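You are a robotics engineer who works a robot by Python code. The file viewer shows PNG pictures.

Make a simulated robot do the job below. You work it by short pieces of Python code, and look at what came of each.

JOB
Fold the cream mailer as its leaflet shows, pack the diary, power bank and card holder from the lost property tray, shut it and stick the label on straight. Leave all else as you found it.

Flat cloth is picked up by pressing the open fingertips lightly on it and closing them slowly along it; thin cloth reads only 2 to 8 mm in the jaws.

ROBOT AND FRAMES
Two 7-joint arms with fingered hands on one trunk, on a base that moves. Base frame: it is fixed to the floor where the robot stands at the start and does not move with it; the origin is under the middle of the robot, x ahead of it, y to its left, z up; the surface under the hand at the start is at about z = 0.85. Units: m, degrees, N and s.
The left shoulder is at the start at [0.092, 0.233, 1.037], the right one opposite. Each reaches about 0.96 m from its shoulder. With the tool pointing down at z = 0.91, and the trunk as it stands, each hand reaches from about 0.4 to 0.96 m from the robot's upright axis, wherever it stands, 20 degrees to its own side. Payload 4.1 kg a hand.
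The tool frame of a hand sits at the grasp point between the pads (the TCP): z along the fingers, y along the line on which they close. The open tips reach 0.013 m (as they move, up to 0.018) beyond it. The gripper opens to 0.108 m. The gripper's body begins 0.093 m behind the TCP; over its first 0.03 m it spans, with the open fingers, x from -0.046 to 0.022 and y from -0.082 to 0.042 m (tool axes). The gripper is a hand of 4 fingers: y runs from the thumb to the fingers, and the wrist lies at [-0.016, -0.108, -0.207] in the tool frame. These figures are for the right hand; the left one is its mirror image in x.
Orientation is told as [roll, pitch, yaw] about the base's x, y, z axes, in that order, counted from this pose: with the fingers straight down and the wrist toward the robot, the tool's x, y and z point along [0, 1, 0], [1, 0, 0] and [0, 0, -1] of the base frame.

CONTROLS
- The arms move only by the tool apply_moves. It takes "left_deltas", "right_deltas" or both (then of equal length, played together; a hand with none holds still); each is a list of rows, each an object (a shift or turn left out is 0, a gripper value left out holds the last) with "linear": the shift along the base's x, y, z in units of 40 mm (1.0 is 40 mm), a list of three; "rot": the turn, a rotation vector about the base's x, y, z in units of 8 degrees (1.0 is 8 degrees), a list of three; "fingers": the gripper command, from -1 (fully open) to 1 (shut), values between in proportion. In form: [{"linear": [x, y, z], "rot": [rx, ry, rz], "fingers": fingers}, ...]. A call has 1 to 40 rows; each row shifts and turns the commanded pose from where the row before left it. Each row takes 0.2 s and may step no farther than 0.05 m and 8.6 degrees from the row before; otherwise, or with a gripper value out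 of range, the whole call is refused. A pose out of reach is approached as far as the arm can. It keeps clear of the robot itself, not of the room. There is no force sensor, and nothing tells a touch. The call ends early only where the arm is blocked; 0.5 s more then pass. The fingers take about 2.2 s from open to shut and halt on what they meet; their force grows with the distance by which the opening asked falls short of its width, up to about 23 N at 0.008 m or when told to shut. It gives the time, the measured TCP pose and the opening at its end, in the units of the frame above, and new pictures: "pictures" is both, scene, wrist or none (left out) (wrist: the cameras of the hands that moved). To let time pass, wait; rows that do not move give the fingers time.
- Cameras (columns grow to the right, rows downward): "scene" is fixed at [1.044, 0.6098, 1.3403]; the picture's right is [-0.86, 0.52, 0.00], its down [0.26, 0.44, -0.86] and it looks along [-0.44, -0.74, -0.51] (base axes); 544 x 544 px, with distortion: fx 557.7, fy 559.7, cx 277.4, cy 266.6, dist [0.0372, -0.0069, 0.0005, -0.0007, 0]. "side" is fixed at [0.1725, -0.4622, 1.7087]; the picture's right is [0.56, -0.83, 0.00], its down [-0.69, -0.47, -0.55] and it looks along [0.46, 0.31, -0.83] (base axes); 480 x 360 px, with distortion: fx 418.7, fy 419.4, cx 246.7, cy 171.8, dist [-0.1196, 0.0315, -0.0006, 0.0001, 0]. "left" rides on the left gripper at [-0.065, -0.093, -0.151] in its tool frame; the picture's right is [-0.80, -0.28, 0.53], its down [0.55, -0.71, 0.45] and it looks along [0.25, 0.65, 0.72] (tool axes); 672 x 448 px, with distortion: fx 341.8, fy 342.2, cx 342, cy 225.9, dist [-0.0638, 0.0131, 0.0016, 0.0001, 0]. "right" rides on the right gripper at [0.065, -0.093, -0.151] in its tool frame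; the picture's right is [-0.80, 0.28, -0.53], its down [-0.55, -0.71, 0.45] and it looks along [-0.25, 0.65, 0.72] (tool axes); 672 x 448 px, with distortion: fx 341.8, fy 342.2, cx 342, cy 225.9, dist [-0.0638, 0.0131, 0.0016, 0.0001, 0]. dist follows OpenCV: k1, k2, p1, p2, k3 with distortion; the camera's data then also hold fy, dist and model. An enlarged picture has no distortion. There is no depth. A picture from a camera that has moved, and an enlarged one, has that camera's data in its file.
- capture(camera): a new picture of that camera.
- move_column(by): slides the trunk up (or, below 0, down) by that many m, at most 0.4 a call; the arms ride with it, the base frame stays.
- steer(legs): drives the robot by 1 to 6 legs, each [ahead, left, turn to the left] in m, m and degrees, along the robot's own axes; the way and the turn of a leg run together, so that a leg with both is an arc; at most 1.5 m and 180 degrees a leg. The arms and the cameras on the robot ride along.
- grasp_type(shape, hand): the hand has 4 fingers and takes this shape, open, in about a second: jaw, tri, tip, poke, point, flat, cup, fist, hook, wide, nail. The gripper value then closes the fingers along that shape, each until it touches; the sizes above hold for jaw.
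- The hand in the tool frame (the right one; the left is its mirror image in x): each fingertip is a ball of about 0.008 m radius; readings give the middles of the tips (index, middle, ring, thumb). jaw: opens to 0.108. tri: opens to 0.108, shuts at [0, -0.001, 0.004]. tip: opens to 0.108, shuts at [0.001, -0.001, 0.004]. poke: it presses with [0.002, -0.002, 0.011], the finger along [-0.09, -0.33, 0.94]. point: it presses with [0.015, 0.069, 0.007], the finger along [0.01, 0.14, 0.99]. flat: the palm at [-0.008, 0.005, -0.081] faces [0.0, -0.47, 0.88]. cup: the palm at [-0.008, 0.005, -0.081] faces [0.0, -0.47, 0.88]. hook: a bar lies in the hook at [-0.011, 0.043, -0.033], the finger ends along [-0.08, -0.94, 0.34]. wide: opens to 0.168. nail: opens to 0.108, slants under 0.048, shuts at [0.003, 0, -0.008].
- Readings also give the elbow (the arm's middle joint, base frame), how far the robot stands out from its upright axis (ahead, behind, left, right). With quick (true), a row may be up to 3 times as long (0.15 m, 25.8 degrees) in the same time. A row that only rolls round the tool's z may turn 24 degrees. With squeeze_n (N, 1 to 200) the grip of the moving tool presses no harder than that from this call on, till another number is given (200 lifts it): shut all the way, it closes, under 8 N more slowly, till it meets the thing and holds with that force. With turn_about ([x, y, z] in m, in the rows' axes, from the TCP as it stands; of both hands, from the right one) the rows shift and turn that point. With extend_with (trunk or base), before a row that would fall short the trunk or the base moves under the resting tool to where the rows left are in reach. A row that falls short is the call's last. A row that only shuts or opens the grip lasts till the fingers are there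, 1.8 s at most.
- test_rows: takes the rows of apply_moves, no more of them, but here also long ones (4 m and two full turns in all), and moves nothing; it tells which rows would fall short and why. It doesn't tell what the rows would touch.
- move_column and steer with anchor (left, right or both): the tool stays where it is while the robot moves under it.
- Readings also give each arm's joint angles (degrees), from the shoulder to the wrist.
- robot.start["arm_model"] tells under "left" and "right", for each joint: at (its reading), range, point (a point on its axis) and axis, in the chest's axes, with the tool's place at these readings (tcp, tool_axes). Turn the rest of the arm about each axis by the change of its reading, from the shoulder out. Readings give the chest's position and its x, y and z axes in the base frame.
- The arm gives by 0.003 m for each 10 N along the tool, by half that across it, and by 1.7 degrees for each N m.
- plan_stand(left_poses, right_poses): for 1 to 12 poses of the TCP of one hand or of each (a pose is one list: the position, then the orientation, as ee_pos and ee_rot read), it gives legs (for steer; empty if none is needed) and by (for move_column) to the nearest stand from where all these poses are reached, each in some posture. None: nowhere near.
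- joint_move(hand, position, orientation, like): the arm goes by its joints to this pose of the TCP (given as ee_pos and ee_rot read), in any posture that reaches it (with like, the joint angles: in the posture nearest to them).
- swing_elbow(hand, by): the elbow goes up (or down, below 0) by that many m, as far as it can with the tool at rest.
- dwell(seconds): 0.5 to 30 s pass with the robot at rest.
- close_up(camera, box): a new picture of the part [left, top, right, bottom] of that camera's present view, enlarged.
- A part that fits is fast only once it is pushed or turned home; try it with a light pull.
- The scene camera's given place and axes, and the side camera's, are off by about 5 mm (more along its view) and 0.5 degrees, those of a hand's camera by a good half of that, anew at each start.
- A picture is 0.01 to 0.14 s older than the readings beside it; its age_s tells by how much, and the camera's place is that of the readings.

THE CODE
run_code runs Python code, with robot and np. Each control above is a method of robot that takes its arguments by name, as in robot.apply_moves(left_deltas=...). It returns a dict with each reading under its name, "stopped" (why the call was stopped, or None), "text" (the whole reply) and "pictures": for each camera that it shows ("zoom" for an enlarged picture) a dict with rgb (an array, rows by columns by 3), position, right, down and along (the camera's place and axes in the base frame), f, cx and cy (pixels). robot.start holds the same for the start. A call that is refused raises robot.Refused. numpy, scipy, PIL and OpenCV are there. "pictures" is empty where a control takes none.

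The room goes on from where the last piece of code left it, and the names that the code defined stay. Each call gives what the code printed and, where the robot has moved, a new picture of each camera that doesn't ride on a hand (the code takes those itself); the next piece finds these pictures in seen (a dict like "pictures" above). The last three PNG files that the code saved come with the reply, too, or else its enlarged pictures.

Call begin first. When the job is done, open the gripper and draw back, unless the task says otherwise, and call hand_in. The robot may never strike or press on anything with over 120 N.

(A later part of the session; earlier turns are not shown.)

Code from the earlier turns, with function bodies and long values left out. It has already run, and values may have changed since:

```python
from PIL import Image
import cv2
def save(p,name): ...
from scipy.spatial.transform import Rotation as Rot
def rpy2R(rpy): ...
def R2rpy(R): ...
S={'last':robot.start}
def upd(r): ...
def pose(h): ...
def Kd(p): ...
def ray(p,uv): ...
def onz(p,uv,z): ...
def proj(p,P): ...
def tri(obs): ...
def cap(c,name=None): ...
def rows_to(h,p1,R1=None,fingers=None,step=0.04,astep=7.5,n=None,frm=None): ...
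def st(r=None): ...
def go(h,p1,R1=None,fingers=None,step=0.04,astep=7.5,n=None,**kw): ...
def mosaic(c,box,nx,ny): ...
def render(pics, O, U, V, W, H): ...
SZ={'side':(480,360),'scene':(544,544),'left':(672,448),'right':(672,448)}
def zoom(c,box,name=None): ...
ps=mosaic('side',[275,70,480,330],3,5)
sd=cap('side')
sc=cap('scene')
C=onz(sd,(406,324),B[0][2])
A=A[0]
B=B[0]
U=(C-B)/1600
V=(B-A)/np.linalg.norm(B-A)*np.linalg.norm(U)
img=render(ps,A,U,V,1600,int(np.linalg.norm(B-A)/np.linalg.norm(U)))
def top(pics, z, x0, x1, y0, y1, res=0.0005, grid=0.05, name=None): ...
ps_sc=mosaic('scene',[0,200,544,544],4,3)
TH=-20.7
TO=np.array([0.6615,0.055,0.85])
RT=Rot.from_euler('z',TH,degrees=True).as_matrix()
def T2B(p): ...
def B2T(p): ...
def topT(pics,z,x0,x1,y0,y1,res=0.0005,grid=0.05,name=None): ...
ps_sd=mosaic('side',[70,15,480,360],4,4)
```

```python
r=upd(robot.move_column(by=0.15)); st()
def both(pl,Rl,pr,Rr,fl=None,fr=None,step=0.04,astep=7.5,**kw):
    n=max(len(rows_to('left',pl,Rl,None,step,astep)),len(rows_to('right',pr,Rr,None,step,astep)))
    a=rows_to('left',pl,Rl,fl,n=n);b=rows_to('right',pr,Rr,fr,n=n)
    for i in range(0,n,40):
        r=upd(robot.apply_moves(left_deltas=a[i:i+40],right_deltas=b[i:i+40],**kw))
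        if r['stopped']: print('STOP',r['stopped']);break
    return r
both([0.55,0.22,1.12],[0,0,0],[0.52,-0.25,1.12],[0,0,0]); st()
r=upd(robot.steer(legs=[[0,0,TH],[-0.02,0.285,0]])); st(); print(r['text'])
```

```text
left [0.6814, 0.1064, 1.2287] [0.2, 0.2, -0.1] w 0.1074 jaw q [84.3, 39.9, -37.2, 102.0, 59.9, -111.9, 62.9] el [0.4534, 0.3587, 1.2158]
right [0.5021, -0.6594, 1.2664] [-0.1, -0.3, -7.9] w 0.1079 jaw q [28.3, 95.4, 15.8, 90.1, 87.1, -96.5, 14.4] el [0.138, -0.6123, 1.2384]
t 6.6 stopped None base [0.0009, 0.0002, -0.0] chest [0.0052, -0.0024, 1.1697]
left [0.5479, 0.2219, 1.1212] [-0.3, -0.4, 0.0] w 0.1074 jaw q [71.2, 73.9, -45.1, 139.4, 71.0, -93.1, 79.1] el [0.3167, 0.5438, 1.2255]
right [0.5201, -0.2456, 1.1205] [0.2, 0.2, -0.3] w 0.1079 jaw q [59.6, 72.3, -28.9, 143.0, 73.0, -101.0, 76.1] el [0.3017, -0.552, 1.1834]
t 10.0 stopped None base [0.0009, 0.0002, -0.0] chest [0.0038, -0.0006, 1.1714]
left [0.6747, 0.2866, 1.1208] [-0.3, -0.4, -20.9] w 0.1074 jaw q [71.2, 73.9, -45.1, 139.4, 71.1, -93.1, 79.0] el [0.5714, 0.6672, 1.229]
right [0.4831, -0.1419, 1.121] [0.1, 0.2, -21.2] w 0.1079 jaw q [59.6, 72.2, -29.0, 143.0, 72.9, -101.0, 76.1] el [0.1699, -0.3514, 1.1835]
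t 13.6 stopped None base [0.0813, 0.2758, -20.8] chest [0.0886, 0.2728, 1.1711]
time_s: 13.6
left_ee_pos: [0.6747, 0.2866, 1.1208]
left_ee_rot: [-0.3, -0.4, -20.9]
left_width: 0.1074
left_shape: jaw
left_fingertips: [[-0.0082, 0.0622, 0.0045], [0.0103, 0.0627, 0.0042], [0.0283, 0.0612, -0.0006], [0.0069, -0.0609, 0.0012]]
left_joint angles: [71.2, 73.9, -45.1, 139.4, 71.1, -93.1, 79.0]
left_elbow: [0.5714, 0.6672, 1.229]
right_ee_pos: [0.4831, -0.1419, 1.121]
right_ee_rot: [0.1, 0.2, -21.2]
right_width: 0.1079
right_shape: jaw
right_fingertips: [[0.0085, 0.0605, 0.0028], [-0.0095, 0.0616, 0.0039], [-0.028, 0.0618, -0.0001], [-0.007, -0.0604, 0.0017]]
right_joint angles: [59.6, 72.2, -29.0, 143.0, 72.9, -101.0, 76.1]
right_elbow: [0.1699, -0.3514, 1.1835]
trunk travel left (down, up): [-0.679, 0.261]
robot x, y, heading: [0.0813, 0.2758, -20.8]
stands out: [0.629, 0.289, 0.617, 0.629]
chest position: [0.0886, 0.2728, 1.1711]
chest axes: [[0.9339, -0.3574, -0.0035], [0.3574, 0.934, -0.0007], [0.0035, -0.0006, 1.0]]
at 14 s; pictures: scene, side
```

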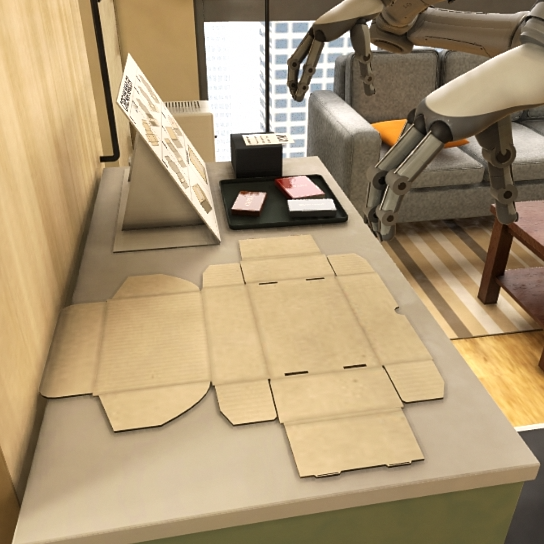

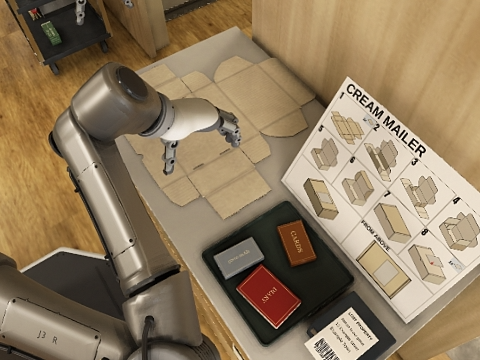

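```python
def RTool(o):
    o=np.array(o,float)
    return RT@(rpy2R(o) if o.shape==(3,) else o)
def poseT(h):
    p,R=pose(h); return B2T(p),RT.T@R
def stT(q=False):
    r=S['last']
    for h in('left','right'):
        p,R=poseT(h); print(h,p.round(4),R2rpy(R).round(1),'w',r[h+'_width'],r[h+'_shape'],('q',r[h+'_joint angles'],'el',B2T(r[h+'_elbow']).round(2)) if q else '')
    if r['stopped']: print('stopped',r['stopped'])
def tips(h):
    p,R=poseT(h); return p+np.array(S['last'][h+'_fingertips'])@R.T
def goT(h,p,o=None,fingers=None,**kw):
    return go(h,T2B(p),None if o is None else RTool(o),fingers,**kw)
def bothT(pl,ol,pr,orr,**kw):
    return both(T2B(pl),None if ol is None else RTool(ol),T2B(pr),None if orr is None else RTool(orr),**kw)
def grip(h,f,n=1,**kw):
    return upd(robot.apply_moves(**{h+'_deltas':[{'fingers':float(f)}]*n},**kw))
def shape(h,s): return upd(robot.grasp_type(shape=s,hand=h))
def zoomT(c,P,half,name=None):
    p=cap(c) if c in('left','right') else {'scene':sc,'side':sd}[c]
    uv=proj(p,T2B(P))[0]; W,H=SZ[c]; a=W/H if W>H else 1
    hx=half*a;hy=half
    cx=min(max(uv[0],hx),W-hx);cy=min(max(uv[1],hy),H-hy)
    return zoom(c,[cx-hx,cy-hy,cx+hx,cy+hy],name)
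def tile(ims,name,nx=3):
    ims=[i['rgb'] if isinstance(i,dict) else i for i in ims]
    h=max(i.shape[0] for i in ims);w=max(i.shape[1] for i in ims);ny=(len(ims)+nx-1)//nx
    o=np.zeros((h*ny,w*min(nx,len(ims)),3),np.uint8)
    for k,i in enumerate(ims): o[(k//nx)*h:(k//nx)*h+i.shape[0],(k%nx)*w:(k%nx)*w+i.shape[1]]=i
    Image.fromarray(o).save(name)
bothT([0.05,0.2,0.2],[0,0,0],[-0.05,-0.3,0.25],[0,0,0]); stT(1)
ims=[]
for s,f in [('jaw',1),('nail',0.2),('nail',1),('poke',None),('point',None),('tip',1)]:
    shape('left',s)
    if f is not None: grip('left',f,2)
    print(s,f,S['last']['left_width'],S['last']['left_fingertips'])
    ims.append(zoomT('scene',[0.03,0.2,0.25],120))
tile(ims,'a.png')
```

```text
left [0.0507 0.1966 0.2016] [ 0.3  0.2 -0.3] w 0.1075 jaw ('q', [69.0, 59.9, -54.3, 118.7, 56.6, -87.0, 69.9], 'el', array([-0.24,  0.49,  0.32]))
right [-0.0508 -0.3015  0.2487] [0.1 0.  0. ] w 0.1079 jaw ('q', [52.1, 75.2, -28.1, 134.4, 67.8, -92.3, 64.0], 'el', array([-0.34, -0.58,  0.32]))
jaw 1 0.0002 [[-0.0073, 0.0051, 0.0045], [0.0089, 0.0007, 0.0028], [0.0264, 0.0029, -0.0005], [-0.0023, -0.0024, 0.0018]]
nail 0.2 0.0441 [[-0.0002, 0.0295, -0.0074], [0.0094, -0.004, -0.0511], [0.0269, -0.0066, -0.0598], [0.0004, -0.0301, -0.0095]]
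nail 1 0.0 [[-0.0046, 0.0033, -0.0082], [0.0089, -0.0035, -0.053], [0.0272, -0.007, -0.0611], [-0.0017, -0.0077, -0.0091]]
poke None 0.0 [[-0.002, 0.0041, 0.0039], [0.0102, -0.0043, -0.0487], [0.0271, -0.008, -0.0539], [-0.0074, 0.0001, -0.0424]]
point None 0.0 [[-0.0148, 0.0668, 0.0026], [0.0098, -0.0091, -0.0539], [0.0272, -0.0121, -0.0612], [-0.0115, 0.0362, -0.0283]]
tip 1 0.0002 [[-0.0014, 0.004, 0.0044], [0.0095, -0.004, -0.0497], [0.0272, -0.0071, -0.0594], [-0.0013, -0.0074, 0.0036]]
at 38 s; pictures: scene, side, a.png
```

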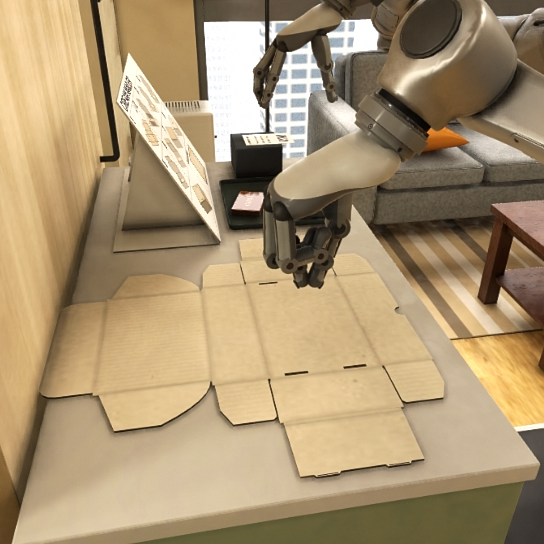

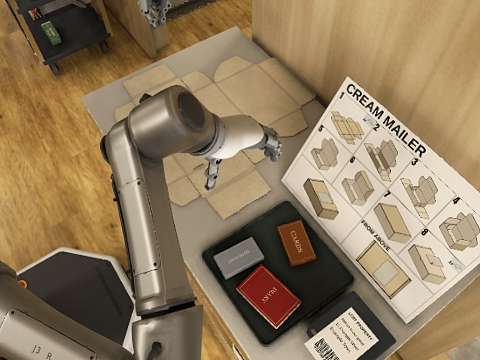

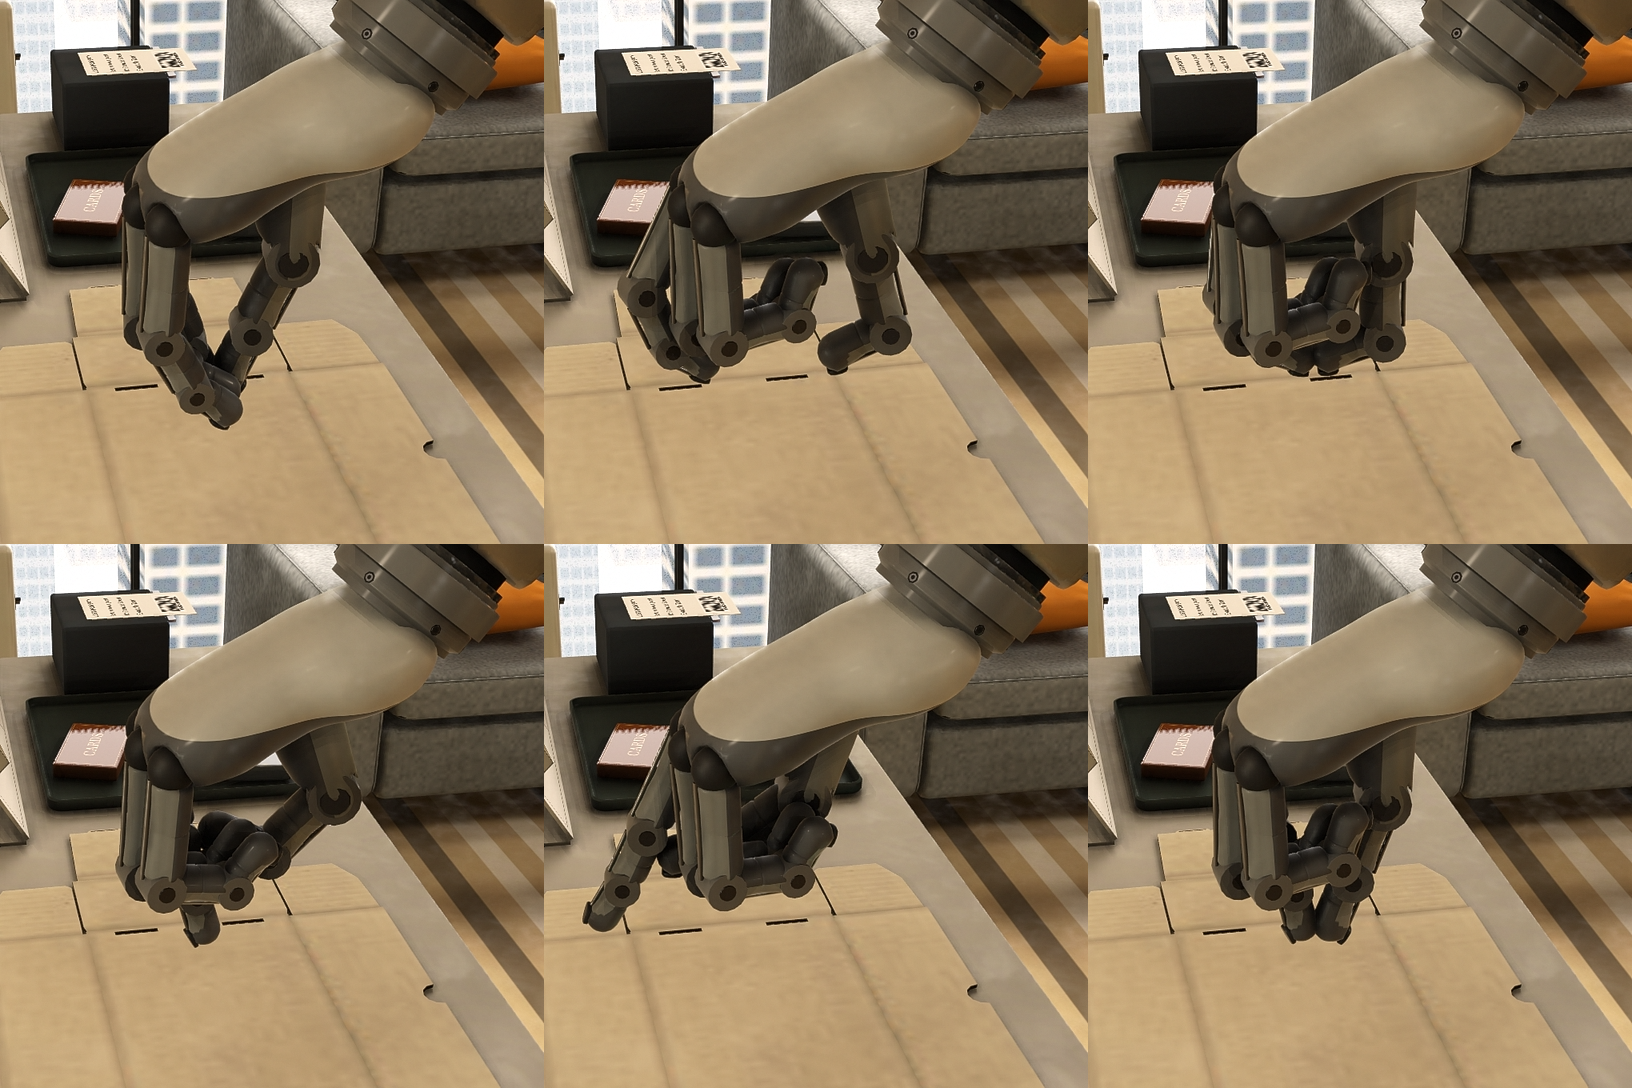

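```python
camT=B2T(sc['position']); print(camT, B2T(sd['position']))
P=np.array([0.08,0.15,0.2])
xv=camT-P; xv/=np.linalg.norm(xv)
yv=np.array([1,0,0.])-xv*xv[0]; yv/=np.linalg.norm(yv)
Rs=np.column_stack([xv,yv,np.cross(xv,yv)]); print(R2rpy(Rs))
goT('left',P,Rs); stT(1)
def profile(h,pics,x=0,y0=-0.12,y1=0.12,z0=-0.16,z1=0.03,res=0.0003,g=0.02):
    p,R=pose(h);W=int((y1-y0)/res);H=int((z1-z0)/res)
    im=render(pics,p+R@np.array([x,y1,z0]),-R[:,1]*res,R[:,2]*res,W,H).copy();ov=im.copy()
    for y in np.arange(np.ceil(y0/g)*g,y1,g):
        u=int(round((y1-y)/res));cv2.line(ov,(u,0),(u,H),(0,255,255),1)
        for i in(im,ov):cv2.putText(i,'%d'%round(y*1000),(u+2,12),0,0.45,(255,0,0),1)
    for z in np.arange(np.ceil(z0/g)*g,z1,g):
        v=int(round((z-z0)/res));cv2.line(ov,(0,v),(W,v),(0,255,255),1)
        for i in(im,ov):cv2.putText(i,'%d'%round(z*1000),(2,v-2),0,0.45,(255,0,0),1)
    return cv2.addWeighted(im,0.7,ov,0.3,0)
ims=[]
for s,f in [('jaw',-1),('jaw',0.9),('nail',0.2),('nail',-1),('poke',None),('point',None)]:
    shape('left',s)
    if f is not None: grip('left',f,2)
    print(s,f,S['last']['left_width'],S['last']['left_fingertips'])
    z=zoomT('scene',P+Rs@np.array([0,0,-0.06]),120)
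    ims.append(profile('left',[z],res=0.0004))
tile(ims,'a.png')
```

```text
[0.1617 0.6542 0.4903] [-0.2746 -0.6567  0.8587]
[29.691   3.9789 -6.9386]
left [0.0815 0.152  0.2003] [29.5  3.6 -6.8] w 0.0002 tip ('q', [83.3, 44.7, -71.4, 106.5, 50.3, -101.2, 56.8], 'el', array([-0.17,  0.38,  0.36]))
right [-0.0508 -0.3013  0.2491] [0.1 0.  0. ] w 0.1079 jaw ('q', [52.2, 75.1, -28.0, 134.4, 67.9, -92.5, 64.0], 'el', array([-0.34, -0.57,  0.32]))
jaw -1 0.1039 [[-0.0081, 0.0567, 0.0044], [0.0105, 0.0619, 0.0045], [0.027, 0.0613, 0.0002], [0.0072, -0.0608, 0.0023]]
jaw 0.9 0.0057 [[-0.0077, 0.0101, 0.0046], [0.0105, 0.0109, 0.0038], [0.0267, 0.0116, 0.0], [-0.0015, -0.0114, 0.003]]
nail 0.2 0.0442 [[-0.0001, 0.0287, -0.0082], [0.0093, -0.0035, -0.0516], [0.0269, -0.0084, -0.059], [0.0009, -0.0309, -0.0091]]
nail -1 0.1057 [[0.0004, 0.0614, 0.0036], [0.0099, -0.0039, -0.0499], [0.0269, -0.0084, -0.059], [0.0066, -0.0613, 0.0018]]
poke None 0.0 [[-0.002, 0.0068, 0.0047], [0.0089, -0.0037, -0.0478], [0.0269, -0.008, -0.0525], [-0.0084, -0.0002, -0.0413]]
point None 0.1036 [[-0.0143, 0.0681, -0.0012], [0.0107, -0.0082, -0.0547], [0.0288, -0.0105, -0.0636], [-0.0108, 0.0359, -0.0284]]
at 53 s; pictures: scene, side, a.png
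```

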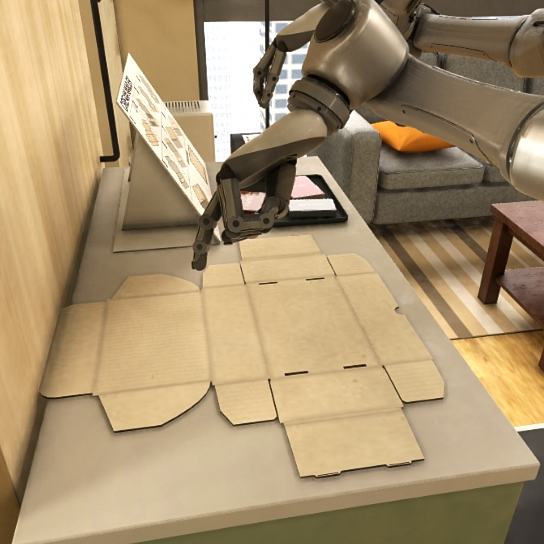

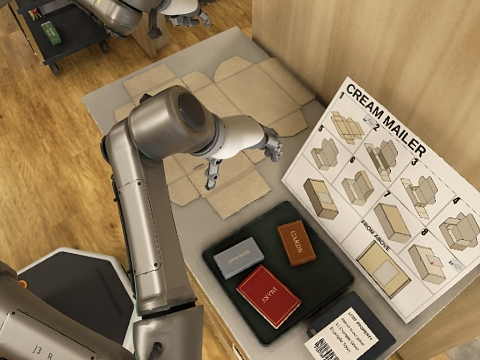

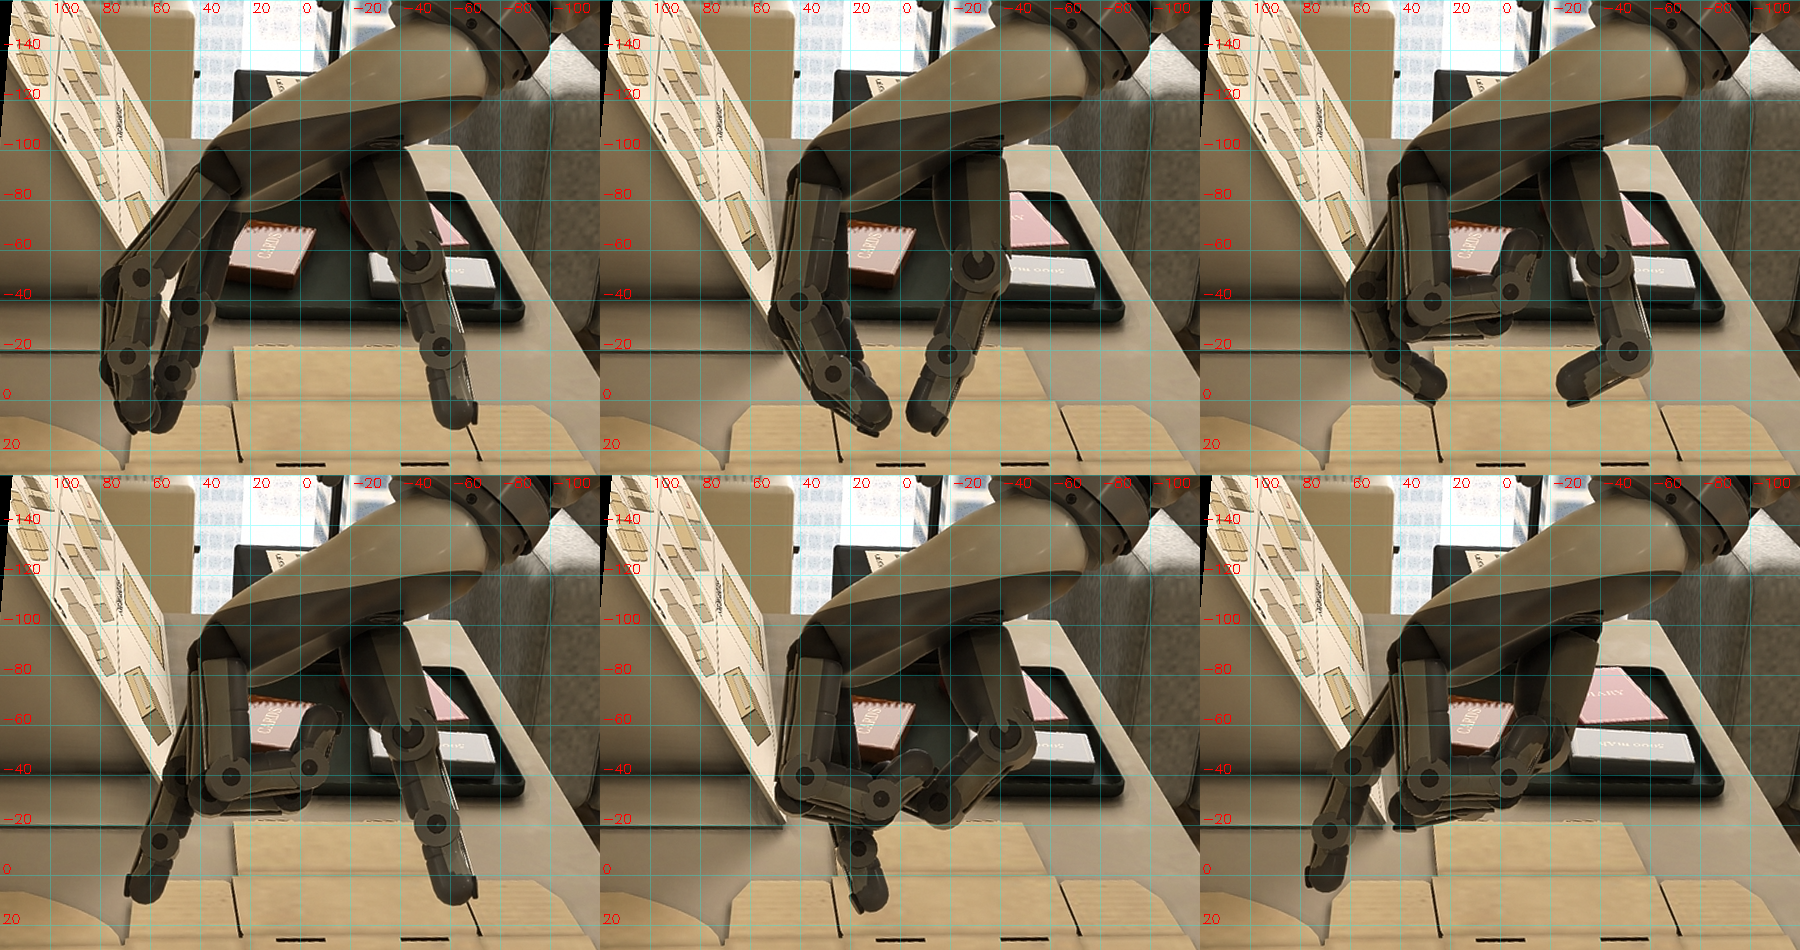

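```python
cmd={}
def sync(*hs):
    for h in hs or('left','right'): cmd[h]=poseT(h)
def oR(o):
    o=np.array(o,float); return rpy2R(o) if o.shape==(3,) else o
def _row(a,b,f=None):
    d=RT@(b[0]-a[0]); rv=RT@Rot.from_matrix(b[1]@a[1].T).as_rotvec(degrees=True)
    r={'linear':[float(x) for x in d/0.04],'rot':[float(x) for x in rv/8]}
    if f is not None: r['fingers']=float(f)
    return r
def _interp(a,b,t):
    rv=Rot.from_matrix(b[1]@a[1].T).as_rotvec()
    return (a[0]+(b[0]-a[0])*t,Rot.from_rotvec(rv*t).as_matrix()@a[1])
def _n(a,b,step,astep):
    return int(max(1,np.ceil(np.linalg.norm(b[0]-a[0])/step-1e-6),np.ceil(np.degrees(Rot.from_matrix(b[1]@a[1].T).magnitude())/astep-1e-6)))
def plan(L=None,R=None,step=0.03,astep=7):
    # L,R: lists of (p,o[,f]) waypoints; equal length if both
    W={h:w for h,w in(('left',L),('right',R)) if w is not None}
    cur={h:cmd[h] for h in W}; rows={h:[] for h in W}; ps={h:[] for h in W}
    for k in range(max(len(w) for w in W.values())):
        tg={};ff={}
        for h,w in W.items():
            x=w[min(k,len(w)-1)]
            tg[h]=(cur[h][0] if x[0] is None else np.array(x[0],float),cur[h][1] if len(x)<2 or x[1] is None else oR(x[1]))
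            ff[h]=x[2] if len(x)>2 else None
        n=max(_n(cur[h],tg[h],step,astep) for h in W)
        for h in W:
            prev=cur[h]
            for i in range(1,n+1):
                q=_interp(cur[h],tg[h],i/n); rows[h].append(_row(prev,q,ff[h])); ps[h].append(q); prev=q
            cur[h]=tg[h]
    return rows,ps
def mv(L=None,R=None,step=0.03,astep=7,**kw):
    rows,ps=plan(L,R,step,astep); n=len(next(iter(rows.values())))
    for i in range(0,n,40):
        r=upd(robot.apply_moves(**{h+'_deltas':rows[h][i:i+40] for h in rows},**kw))
        if r['stopped']:
            print('STOP',r['stopped']); sync(*rows); return False
        for h in rows: cmd[h]=ps[h][min(i+40,n)-1]
    return True
def mv1(h,w,**kw): return mv(**{'L' if h=='left' else 'R':w},**kw)
def test(L=None,R=None,step=0.06,astep=15):
    rows,ps=plan(L,R,step,astep)
    r=robot.test_rows(**{h+'_deltas':rows[h][:40] for h in rows}); print(len(next(iter(rows.values()))),'rows:',r['text'])
def err(h): return ((poseT(h)[0]-cmd[h][0])*1000).round(1)
def wait(t=0.5): return upd(robot.dwell(seconds=t))
wait(); sync()
mv(L=[([0.02,0.06,0.10],[0,0,-30])]); shape('left','poke')
mv(L=[([0.02,0.06,0.03],None)]); wait(); stT(1); print(err('left'))
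for z in np.arange(0.022,0.008,-0.002):
    mv(L=[([0.02,0.06,z],None)]); wait()
    print(round(z,4),err('left'),S['last']['left_fingertips'][0],tips('left')[0])
```

```text
left [0.0205 0.0622 0.0291] [  0.1  -0.1 -29.8] w 0.0001 poke ('q', [58.0, 45.6, -66.1, 115.2, 41.1, -66.9, 54.1], 'el', array([-0.22,  0.44,  0.21]))
right [-0.0504 -0.3017  0.2486] [0.1 0.  0. ] w 0.1079 jaw ('q', [52.0, 75.0, -28.1, 134.3, 67.7, -92.3, 64.0], 'el', array([-0.35, -0.57,  0.32]))
[ 0.5  2.2 -0.9]
0.022 [-0.5  2.1 -1.5] [-0.0031, -0.0002, 0.0035] [0.0178 0.0595 0.017 ]
0.02 [-0.   2.3 -1.3] [-0.0031, -0.0002, 0.0035] [0.0183 0.0597 0.0152]
0.018 [ 0.2  0.1 -2.7] [-0.0031, -0.0002, 0.0035] [0.0185 0.0576 0.0118]
0.016 [-0.6  2.1  0.1] [-0.003, 0.0, 0.0034] [0.0179 0.0595 0.0127]
0.014 [-1.   1.8  2. ] [-0.002, 0.0002, 0.0027] [0.0182 0.06   0.0133]
0.012 [-1.1  1.9  4. ] [-0.0024, 0.0014, 0.0032] [0.0189 0.0591 0.0128]
0.01 [-0.9  1.7  6. ] [-0.0015, -0.0003, 0.003] [0.0181 0.0606 0.013 ]
at 66 s; pictures: scene, side
```

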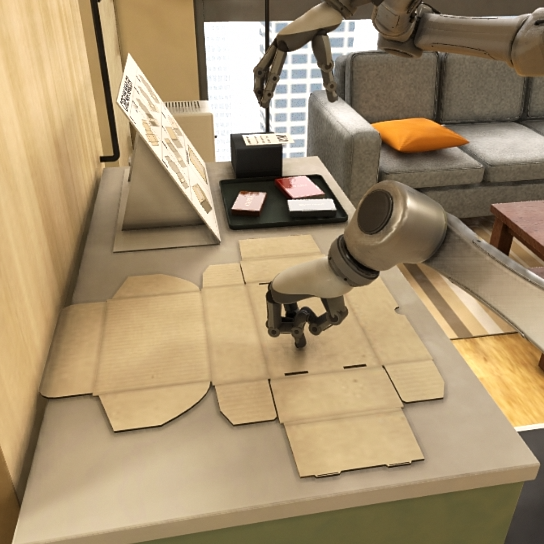

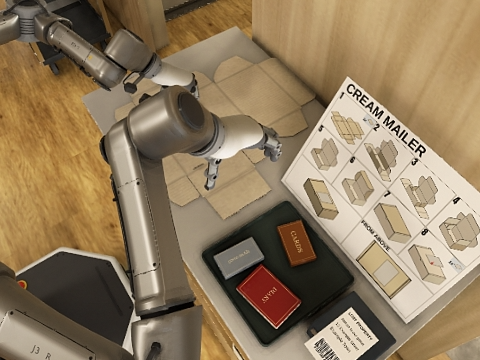

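```python
mv(L=[([0.02,0.06,0.0135],None)])
def at(P,o,t): 
    R=oR(o); return np.array(P,float)-R@np.array(t,float)
shape('right','nail'); grip('right',0.2,2)
print(S['last']['right_fingertips'])
o=[0,-8,0]
th=np.array(S['last']['right_fingertips'][3])
test(R=[(at([-0.162,-0.07,0.08],o,th),o),(at([-0.162,-0.07,0.01],o,th),o)])
mv(R=[(at([-0.162,-0.07,0.10],o,th),o),(at([-0.162,-0.07,0.025],o,th),o)]); wait(); stT(1); print(err('right'),tips('right'))
for z in np.arange(0.018,0.008,-0.002):
    mv(R=[(at([-0.162,-0.07,z],o,th),o)]); wait()
    print(round(z,4),err('right'),S['last']['right_fingertips'][3],tips('right')[3])
tile([zoomT('scene',[-0.15,-0.07,0.01],45),cap('right'),cap('left')],'a.png')
```

```text
[[0.001, 0.0288, -0.0086], [-0.0096, -0.0043, -0.0513], [-0.0264, -0.0071, -0.0604], [-0.0001, -0.0303, -0.009]]
8 rows: right hand would fall short: row 3, 4, 5, 6 (row 3: joint 4, 6 at its end (1 is at the shoulder); short by 0.02 m and 1.0 degrees; another posture of the arm reaches the last pose; with extend_with the robot looks for a place from which the rows are in reach)
right fingertips at the last pose, as now bent (base frame): [[0.54, 0.028, 0.869], [0.499, 0.032, 0.907], [0.49, 0.017, 0.915], [0.484, 0.047, 0.861]]
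left [0.0181 0.0634 0.0124] [  0.1  -0.1 -30. ] w 0.0001 poke ('q', [57.0, 45.2, -67.5, 114.3, 39.3, -65.4, 54.6], 'el', array([-0.23,  0.44,  0.2 ]))
right [-0.0849 -0.1944  0.1774] [ 0.1 -3.6  0.1] w 0.0439 nail ('q', [44.6, 45.8, -30.5, 144.4, 41.2, -115.5, 69.4], 'el', array([-0.27, -0.47,  0.16]))
[  45.9 -124.5  157.1] [[-0.0567 -0.1933  0.1878]
 [-0.0924 -0.2041  0.2283]
 [-0.0957 -0.2209  0.2372]
 [-0.1157 -0.1945  0.1845]]
0.018 [  45.1 -123.1  157.4] [-0.0001, -0.0303, -0.009] [-0.1164 -0.1932  0.1778]
0.016 [  44.9 -122.9  157.4] [-0.0001, -0.0303, -0.009] [-0.1167 -0.1929  0.1757]
0.014 [  46.  -123.3  158.3] [-0.0001, -0.0303, -0.009] [-0.1156 -0.1934  0.1746]
0.012 [  44.8 -122.2  158.1] [-0.0001, -0.0303, -0.009] [-0.1168 -0.1923  0.1725]
0.01 [  44.2 -123.9  156.9] [-0.0001, -0.0303, -0.009] [-0.1174 -0.194   0.1692]
at 78 s; pictures: scene, side
```

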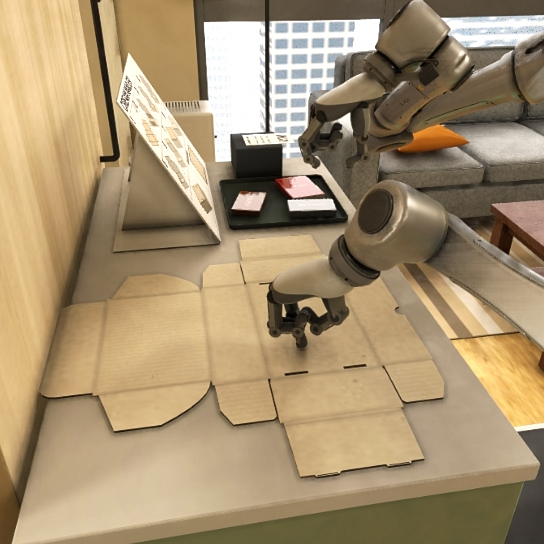

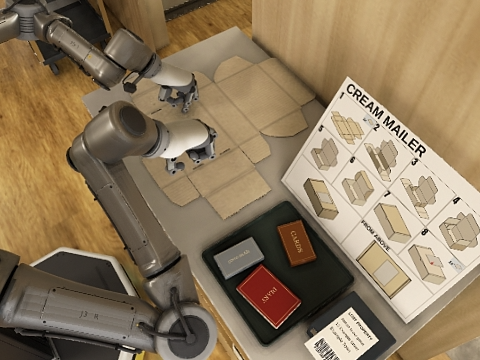

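```python
print(tips('left'),S['last']['left_fingertips'])
AM=robot.start['arm_model']
def fk(h,q,full=False):
    m=AM[h];R=np.eye(3);t=np.zeros(3);pts=[];axs=[]
    for i in range(7):
        a=np.array(m['axis'][i]);a=a/np.linalg.norm(a);p=np.array(m['point'][i])
        pts.append(R@p+t);axs.append(R@a)
        Ri=Rot.from_rotvec(a*np.radians(q[i]-m['at'][i])).as_matrix()
        t=t+R@(p-Ri@p);R=R@Ri
    P=R@np.array(m['tcp'])+t;Rt=R@np.array(m['tool_axes']).T
    return (P,Rt,np.array(pts),np.array(axs)) if full else (P,Rt)
def chestT():
    r=S['last'];return B2T(r['chest position']),RT.T@np.array(r['chest axes']).T
for h in('left','right'):
    c,C=chestT();P,Rt=fk(h,S['last'][h+'_joint angles']);print(c+C@P,R2rpy(C@Rt),poseT(h)[0])
print(chestT())
from scipy.optimize import least_squares
def ik(h,p,o,q0=None,ch=None,wm=0.003):
    c,C=ch or chestT();pc=C.T@(np.array(p)-c);Rc=C.T@oR(o)
    rg=np.array(AM[h]['range']);mid=rg.mean(1);half=(rg[:,1]-rg[:,0])/2
    q0=np.clip(np.array(S['last'][h+'_joint angles'] if q0 is None else q0,float),rg[:,0]+1,rg[:,1]-1)
    def f(q):
        P,Rt=fk(h,q)
        return np.r_[(P-pc),0.2*Rot.from_matrix(Rt@Rc.T).as_rotvec(),wm*((q-mid)/half)**3]
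    s=least_squares(f,q0,bounds=(rg[:,0],rg[:,1]),x_scale=50,max_nfev=60)
    q=s.x;e=np.linalg.norm(f(q)[:6]);mg=np.minimum(q-rg[:,0],rg[:,1]-q).min()
    return q,e,mg
tests={'front0':([-0.15,-0.05,0.01],[0,-10,0]),'front_ov':([-0.22,-0.05,0.0],[0,-30,0]),'side90':([0,-0.2,0.02],[0,0,90]),'side90in':([0,-0.05,0.05],[0,0,90]),'side90tilt':([0,-0.15,0.03],[40,0,90]),'lid':([0.2,-0.1,0.02],[0,0,30]),'lidup':([0.1,-0.1,0.25],[0,-30,0]),'tray':([-0.1,-0.45,0.02],[0,0,0]),'label':([-0.1,-0.58,0.1],[0,-60,0])}
for cu,cz in[(-0.61,0.32),(-0.61,0.5),(-0.70,0.32),(-0.70,0.45),(-0.70,0.55),(-0.78,0.4)]:
    ch=(np.array([cu,0,cz]),np.eye(3));print(cu,cz,[(k,round(float(e),3),int(m)) for k,(p,o) in tests.items() for q,e,m in[ik('right',p,o,[50,50,-50,110,45,-70,50],ch)]])
```

```text
[[0.0181 0.062  0.0112]
 [0.0204 0.074  0.0652]
 [0.025  0.0914 0.0747]
 [0.0135 0.0596 0.0588]] [[-0.0012, 0.0, 0.0035], [0.0103, -0.0038, -0.0505], [0.0277, -0.0085, -0.06], [-0.0056, -0.0026, -0.0441]]
[0.0149 0.0637 0.0176] [  0.0528  -0.5168 -29.9765] [0.0187 0.0631 0.0147]
[-0.0904 -0.1923  0.1657] [ 0.0052 -3.8834  0.0165] [-0.0866 -0.1938  0.1622]
(array([-0.615 ,  0.0002,  0.3221]), array([[ 1.    ,  0.0044,  0.0031],
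       [-0.0044,  1.    , -0.0002],
       [-0.003 ,  0.0002,  1.    ]]))
-0.61 0.32 [('front0', 0.0, 12), ('front_ov', 0.0, 10), ('side90', 0.0, 42), ('side90in', 0.0, 41), ('side90tilt', 0.0, 18), ('lid', 0.0, 57), ('lidup', 0.0, 24), ('tray', 0.0, 15), ('label', 0.0, 41)]
-0.61 0.5 [('front0', 0.0, 32), ('front_ov', 0.0, 38), ('side90', 0.0, 53), ('side90in', 0.0, 55), ('side90tilt', 0.014, 15), ('lid', 0.0, 42), ('lidup', 0.0, 36), ('tray', 0.0, 34), ('label', 0.025, 0)]
-0.7 0.32 [('front0', 0.0, 15), ('front_ov', 0.0, 17), ('side90', 0.0, 42), ('side90in', 0.0, 46), ('side90tilt', 0.033, 6), ('lid', 0.007, 19), ('lidup', 0.0, 43), ('tray', 0.0, 29), ('label', 0.0, 47)]
-0.7 0.45 [('front0', 0.0, 33), ('front_ov', 0.0, 35), ('side90', 0.0, 45), ('side90in', 0.0, 50), ('side90tilt', 0.056, 18), ('lid', 0.031, 19), ('lidup', 0.0, 46), ('tray', 0.0, 40), ('label', 0.0, 56)]
-0.7 0.55 [('front0', 0.0, 42), ('front_ov', 0.0, 40), ('side90', 0.0, 37), ('side90in', 0.0, 41), ('side90tilt', 0.081, 18), ('lid', 0.063, 19), ('lidup', 0.0, 49), ('tray', 0.0, 54), ('label', 0.0, 53)]
-0.78 0.4 [('front0', 0.0, 33), ('front_ov', 0.0, 35), ('side90', 0.006, 19), ('side90in', 0.002, 20), ('side90tilt', 0.096, 18), ('lid', 0.079, 19), ('lidup', 0.0, 53), ('tray', 0.0, 49), ('label', 0.0, 62)]
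at 78 s; pictures: none, as the robot has not moved
```

```python
def mv(L=None,R=None,step=0.03,astep=7,**kw):
    rows,ps=plan(L,R,step,astep); n=len(next(iter(rows.values())))
    for i in range(0,n,40):
        r=upd(robot.apply_moves(**{h+'_deltas':rows[h][i:i+40] for h in rows},**kw))
        S['mv']=r
        extra=[l for l in r['text'].split('\n') if not any(l.startswith(k) for k in('time_s','left_','right_','trunk travel','robot x','stands out','chest'))]
        if extra: print('NOTE',extra)
        for h in rows: cmd[h]=ps[h][min(i+40,n)-1]
        bad=[h for h in rows if np.linalg.norm(err(h))>20]
        if r['stopped'] or bad or any('short' in l for l in extra):
            print('STOP',r['stopped'],bad,[err(h) for h in rows]); sync(*rows); raise RuntimeError('move ended early')
    return True
sync('right')
mv(L=[([0.02,0.06,0.04],None)])
upd(robot.move_column(by=0.15)); wait(); sync(); stT(1)
mv(L=[([0.02,0.06,0.03],[0,0,-30])])
o=[0,-8,0]
test(R=[(at([-0.162,-0.07,0.10],o,th),o),(at([-0.162,-0.07,0.01],o,th),o)])
```

```text
NOTE ["left joints allow a turn about the tool's z of: [210.0, -120.0]"]
left [0.0183 0.0628 0.188 ] [  0.    0.  -29.9] w 0.0001 poke ('q', [59.3, 46.2, -66.2, 116.1, 42.3, -67.4, 54.8], 'el', array([-0.22,  0.44,  0.37]))
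right [-0.086  -0.1929  0.3123] [ 0.1 -3.6  0.1] w 0.0439 nail ('q', [42.2, 44.1, -30.5, 144.5, 38.0, -115.7, 67.5], 'el', array([-0.28, -0.46,  0.29]))
NOTE ["left joints allow a turn about the tool's z of: [40.0, -110.0]"]
7 rows: every row is in reach
right fingertips at the last pose, as now bent (base frame): [[0.541, 0.027, 0.867], [0.501, 0.03, 0.905], [0.491, 0.016, 0.914], [0.485, 0.046, 0.86]]
at 84 s; pictures: scene, side
```

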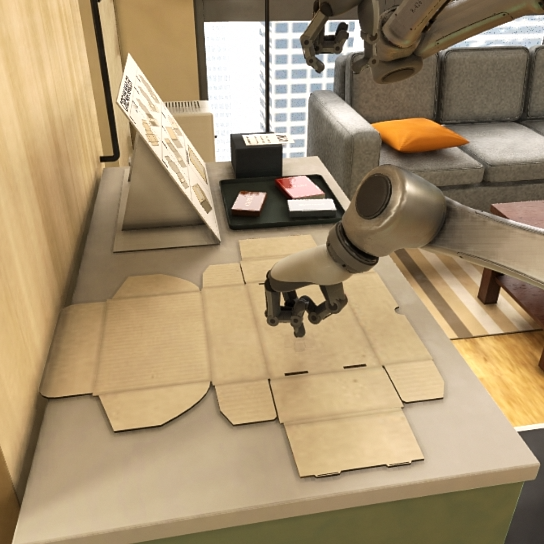

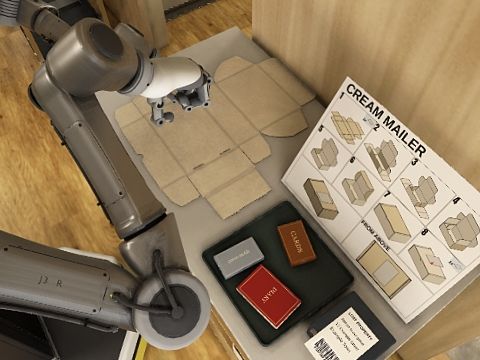

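```python
def mv(L=None,R=None,step=0.03,astep=7,**kw):
    rows,ps=plan(L,R,step,astep); n=len(next(iter(rows.values())))
    for i in range(0,n,40):
        r=upd(robot.apply_moves(**{h+'_deltas':rows[h][i:i+40] for h in rows},**kw))
        S['mv']=r
        extra=[l for l in r['text'].split('\n') if not any(l.startswith(k) for k in('time_s','left_','right_','trunk travel','robot x','stands out','chest','left joints allow','right joints allow'))]
        if extra: print('NOTE',extra)
        for h in rows: cmd[h]=ps[h][min(i+40,n)-1]
        bad=[h for h in rows if np.linalg.norm(err(h))>20]
        if r['stopped'] or bad or any('short' in l for l in extra):
            print('STOP',r['stopped'],bad,[err(h) for h in rows]); sync(*rows); raise RuntimeError('move ended early')
    return True
mv(L=[([0.02,0.06,0.013],None)],step=0.008); wait(); print(err('left'),tips('left')[0])
mv(R=[(at([-0.162,-0.07,0.10],o,th),o),(at([-0.162,-0.07,0.025],o,th),o)]); wait(); stT(1); print(err('right'),tips('right'))
for z in np.arange(0.016,0.006,-0.002):
    mv(R=[(at([-0.162,-0.07,z],o,th),o)]); wait()
    print(round(z,4),err('right'),S['last']['right_fingertips'][3],tips('right')[3])
tile([zoomT('scene',[-0.15,-0.07,0.01],45),cap('right'),cap('left')],'a.png')
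```

```text
[ 1.2 -0.4  1.9] [0.0202 0.0575 0.0126]
left [0.0206 0.0597 0.0152] [ -0.1  -0.2 -29.9] w 0.0001 poke ('q', [46.1, 37.2, -72.2, 98.9, 25.9, -53.0, 52.8], 'el', array([-0.26,  0.41,  0.27]))
right [-0.1325 -0.0694  0.0195] [-0.  -8.  -0.2] w 0.0439 nail ('q', [21.8, 29.9, -69.5, 119.4, -14.1, -87.3, 78.6], 'el', array([-0.39, -0.4 ,  0.16]))
[-1.8  0.5 -0.8] [[-0.1052 -0.0685  0.032 ]
 [-0.143  -0.078   0.0691]
 [-0.148  -0.0958  0.0783]
 [-0.1638 -0.0694  0.0242]]
0.016 [ 0.3  1.  -1.7] [-0.0001, -0.0303, -0.009] [-0.1617 -0.0689  0.0143]
0.014 [-0.   0.6 -0.4] [-0.0001, -0.0303, -0.009] [-0.162  -0.0693  0.0136]
0.012 [-1.1 -0.2 -0. ] [-0.0001, -0.0303, -0.009] [-0.1631 -0.0701  0.012 ]
0.01 [ 0.  -1.4  1. ] [-0.0001, -0.0303, -0.009] [-0.162  -0.0713  0.011 ]
0.008 [2.1 1.1 1.5] [-0.0001, -0.0303, -0.009] [-0.1599 -0.0688  0.0096]
at 95 s; pictures: scene, side
```

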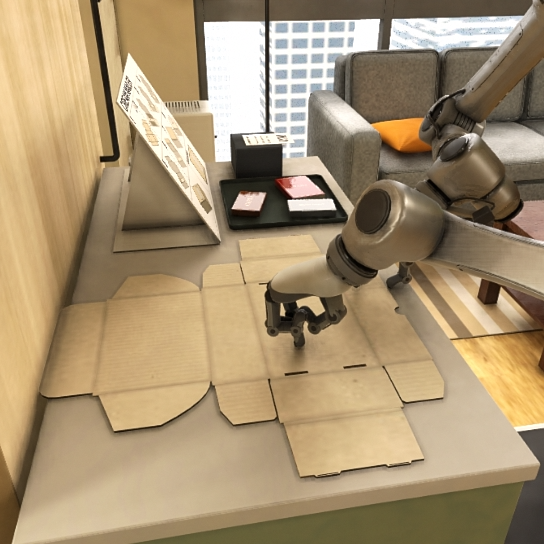

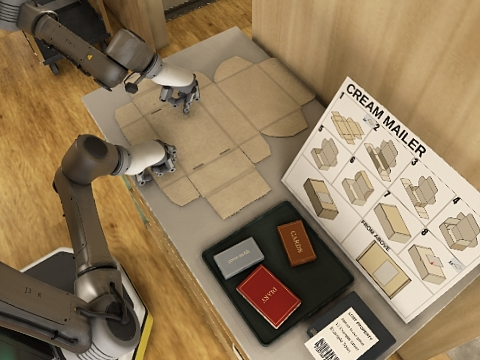

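```python
ims=[zoomT('scene',[-0.15,-0.07,0.01],45)]
for u in (-0.152,-0.146,-0.140):
    mv(R=[(at([u,-0.07,0.0085],o,th),o)],step=0.004); wait()
    print(u,err('right'),S['last']['right_fingertips'][3],tips('right')[3])
    ims.append(zoomT('scene',[-0.15,-0.07,0.01],45))
tile(ims,'a.png',2); cap('right','b.png');
```

```text
-0.152 [-1.8 -0.1  0.8] [-0.0017, -0.0326, -0.008] [-0.1559 -0.0716  0.0081]
-0.146 [-5.3 -0.   2.1] [-0.0025, -0.0343, -0.0092] [-0.1552 -0.0723  0.0105]
-0.14 [-7.9  1.1  1.6] [-0.0031, -0.0384, -0.0089] [-0.1558 -0.0716  0.0095]
at 99 s; pictures: scene, side, a.png, b.png
```

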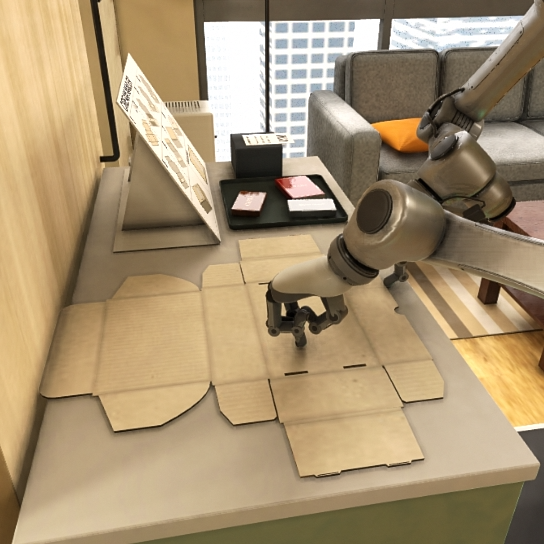

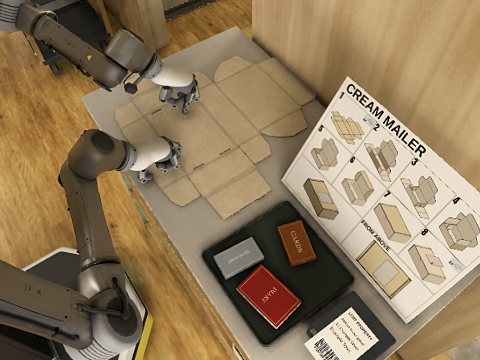

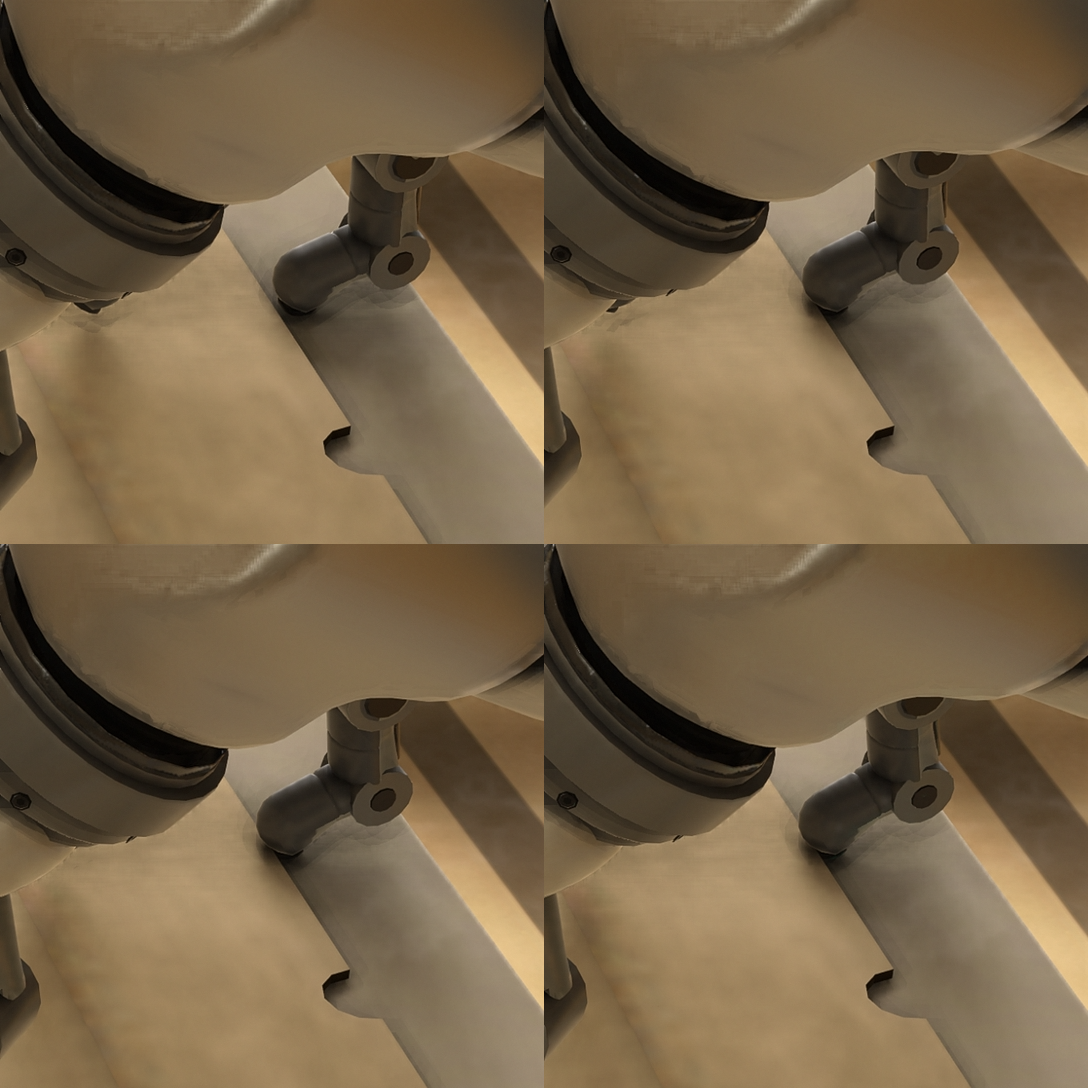

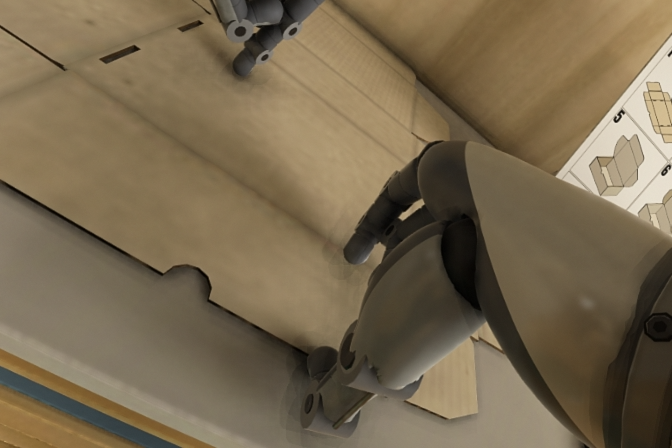

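```python
mv(R=[(at([-0.147,-0.07,0.0085],o,th),o)],step=0.004)
ims=[]
for u,z in ((-0.147,0.016),(-0.145,0.024)):
    mv(R=[(at([u,-0.07,z],o,th),o)],step=0.003); wait()
    print(u,err('right'),S['last']['right_fingertips'][3],tips('right')[3])
    ims.append(zoomT('scene',[-0.15,-0.07,0.01],45))
tile(ims,'a.png',2); cap('right','b.png');
```

```text
-0.147 [-3.1  1.1 -0. ] [-0.0019, -0.035, -0.0096] [-0.1549 -0.0704  0.0161]
-0.145 [-4.1 -0.4 -1.1] [-0.0019, -0.035, -0.0096] [-0.1538 -0.072   0.0231]
at 103 s; pictures: scene, side, a.png, b.png
```

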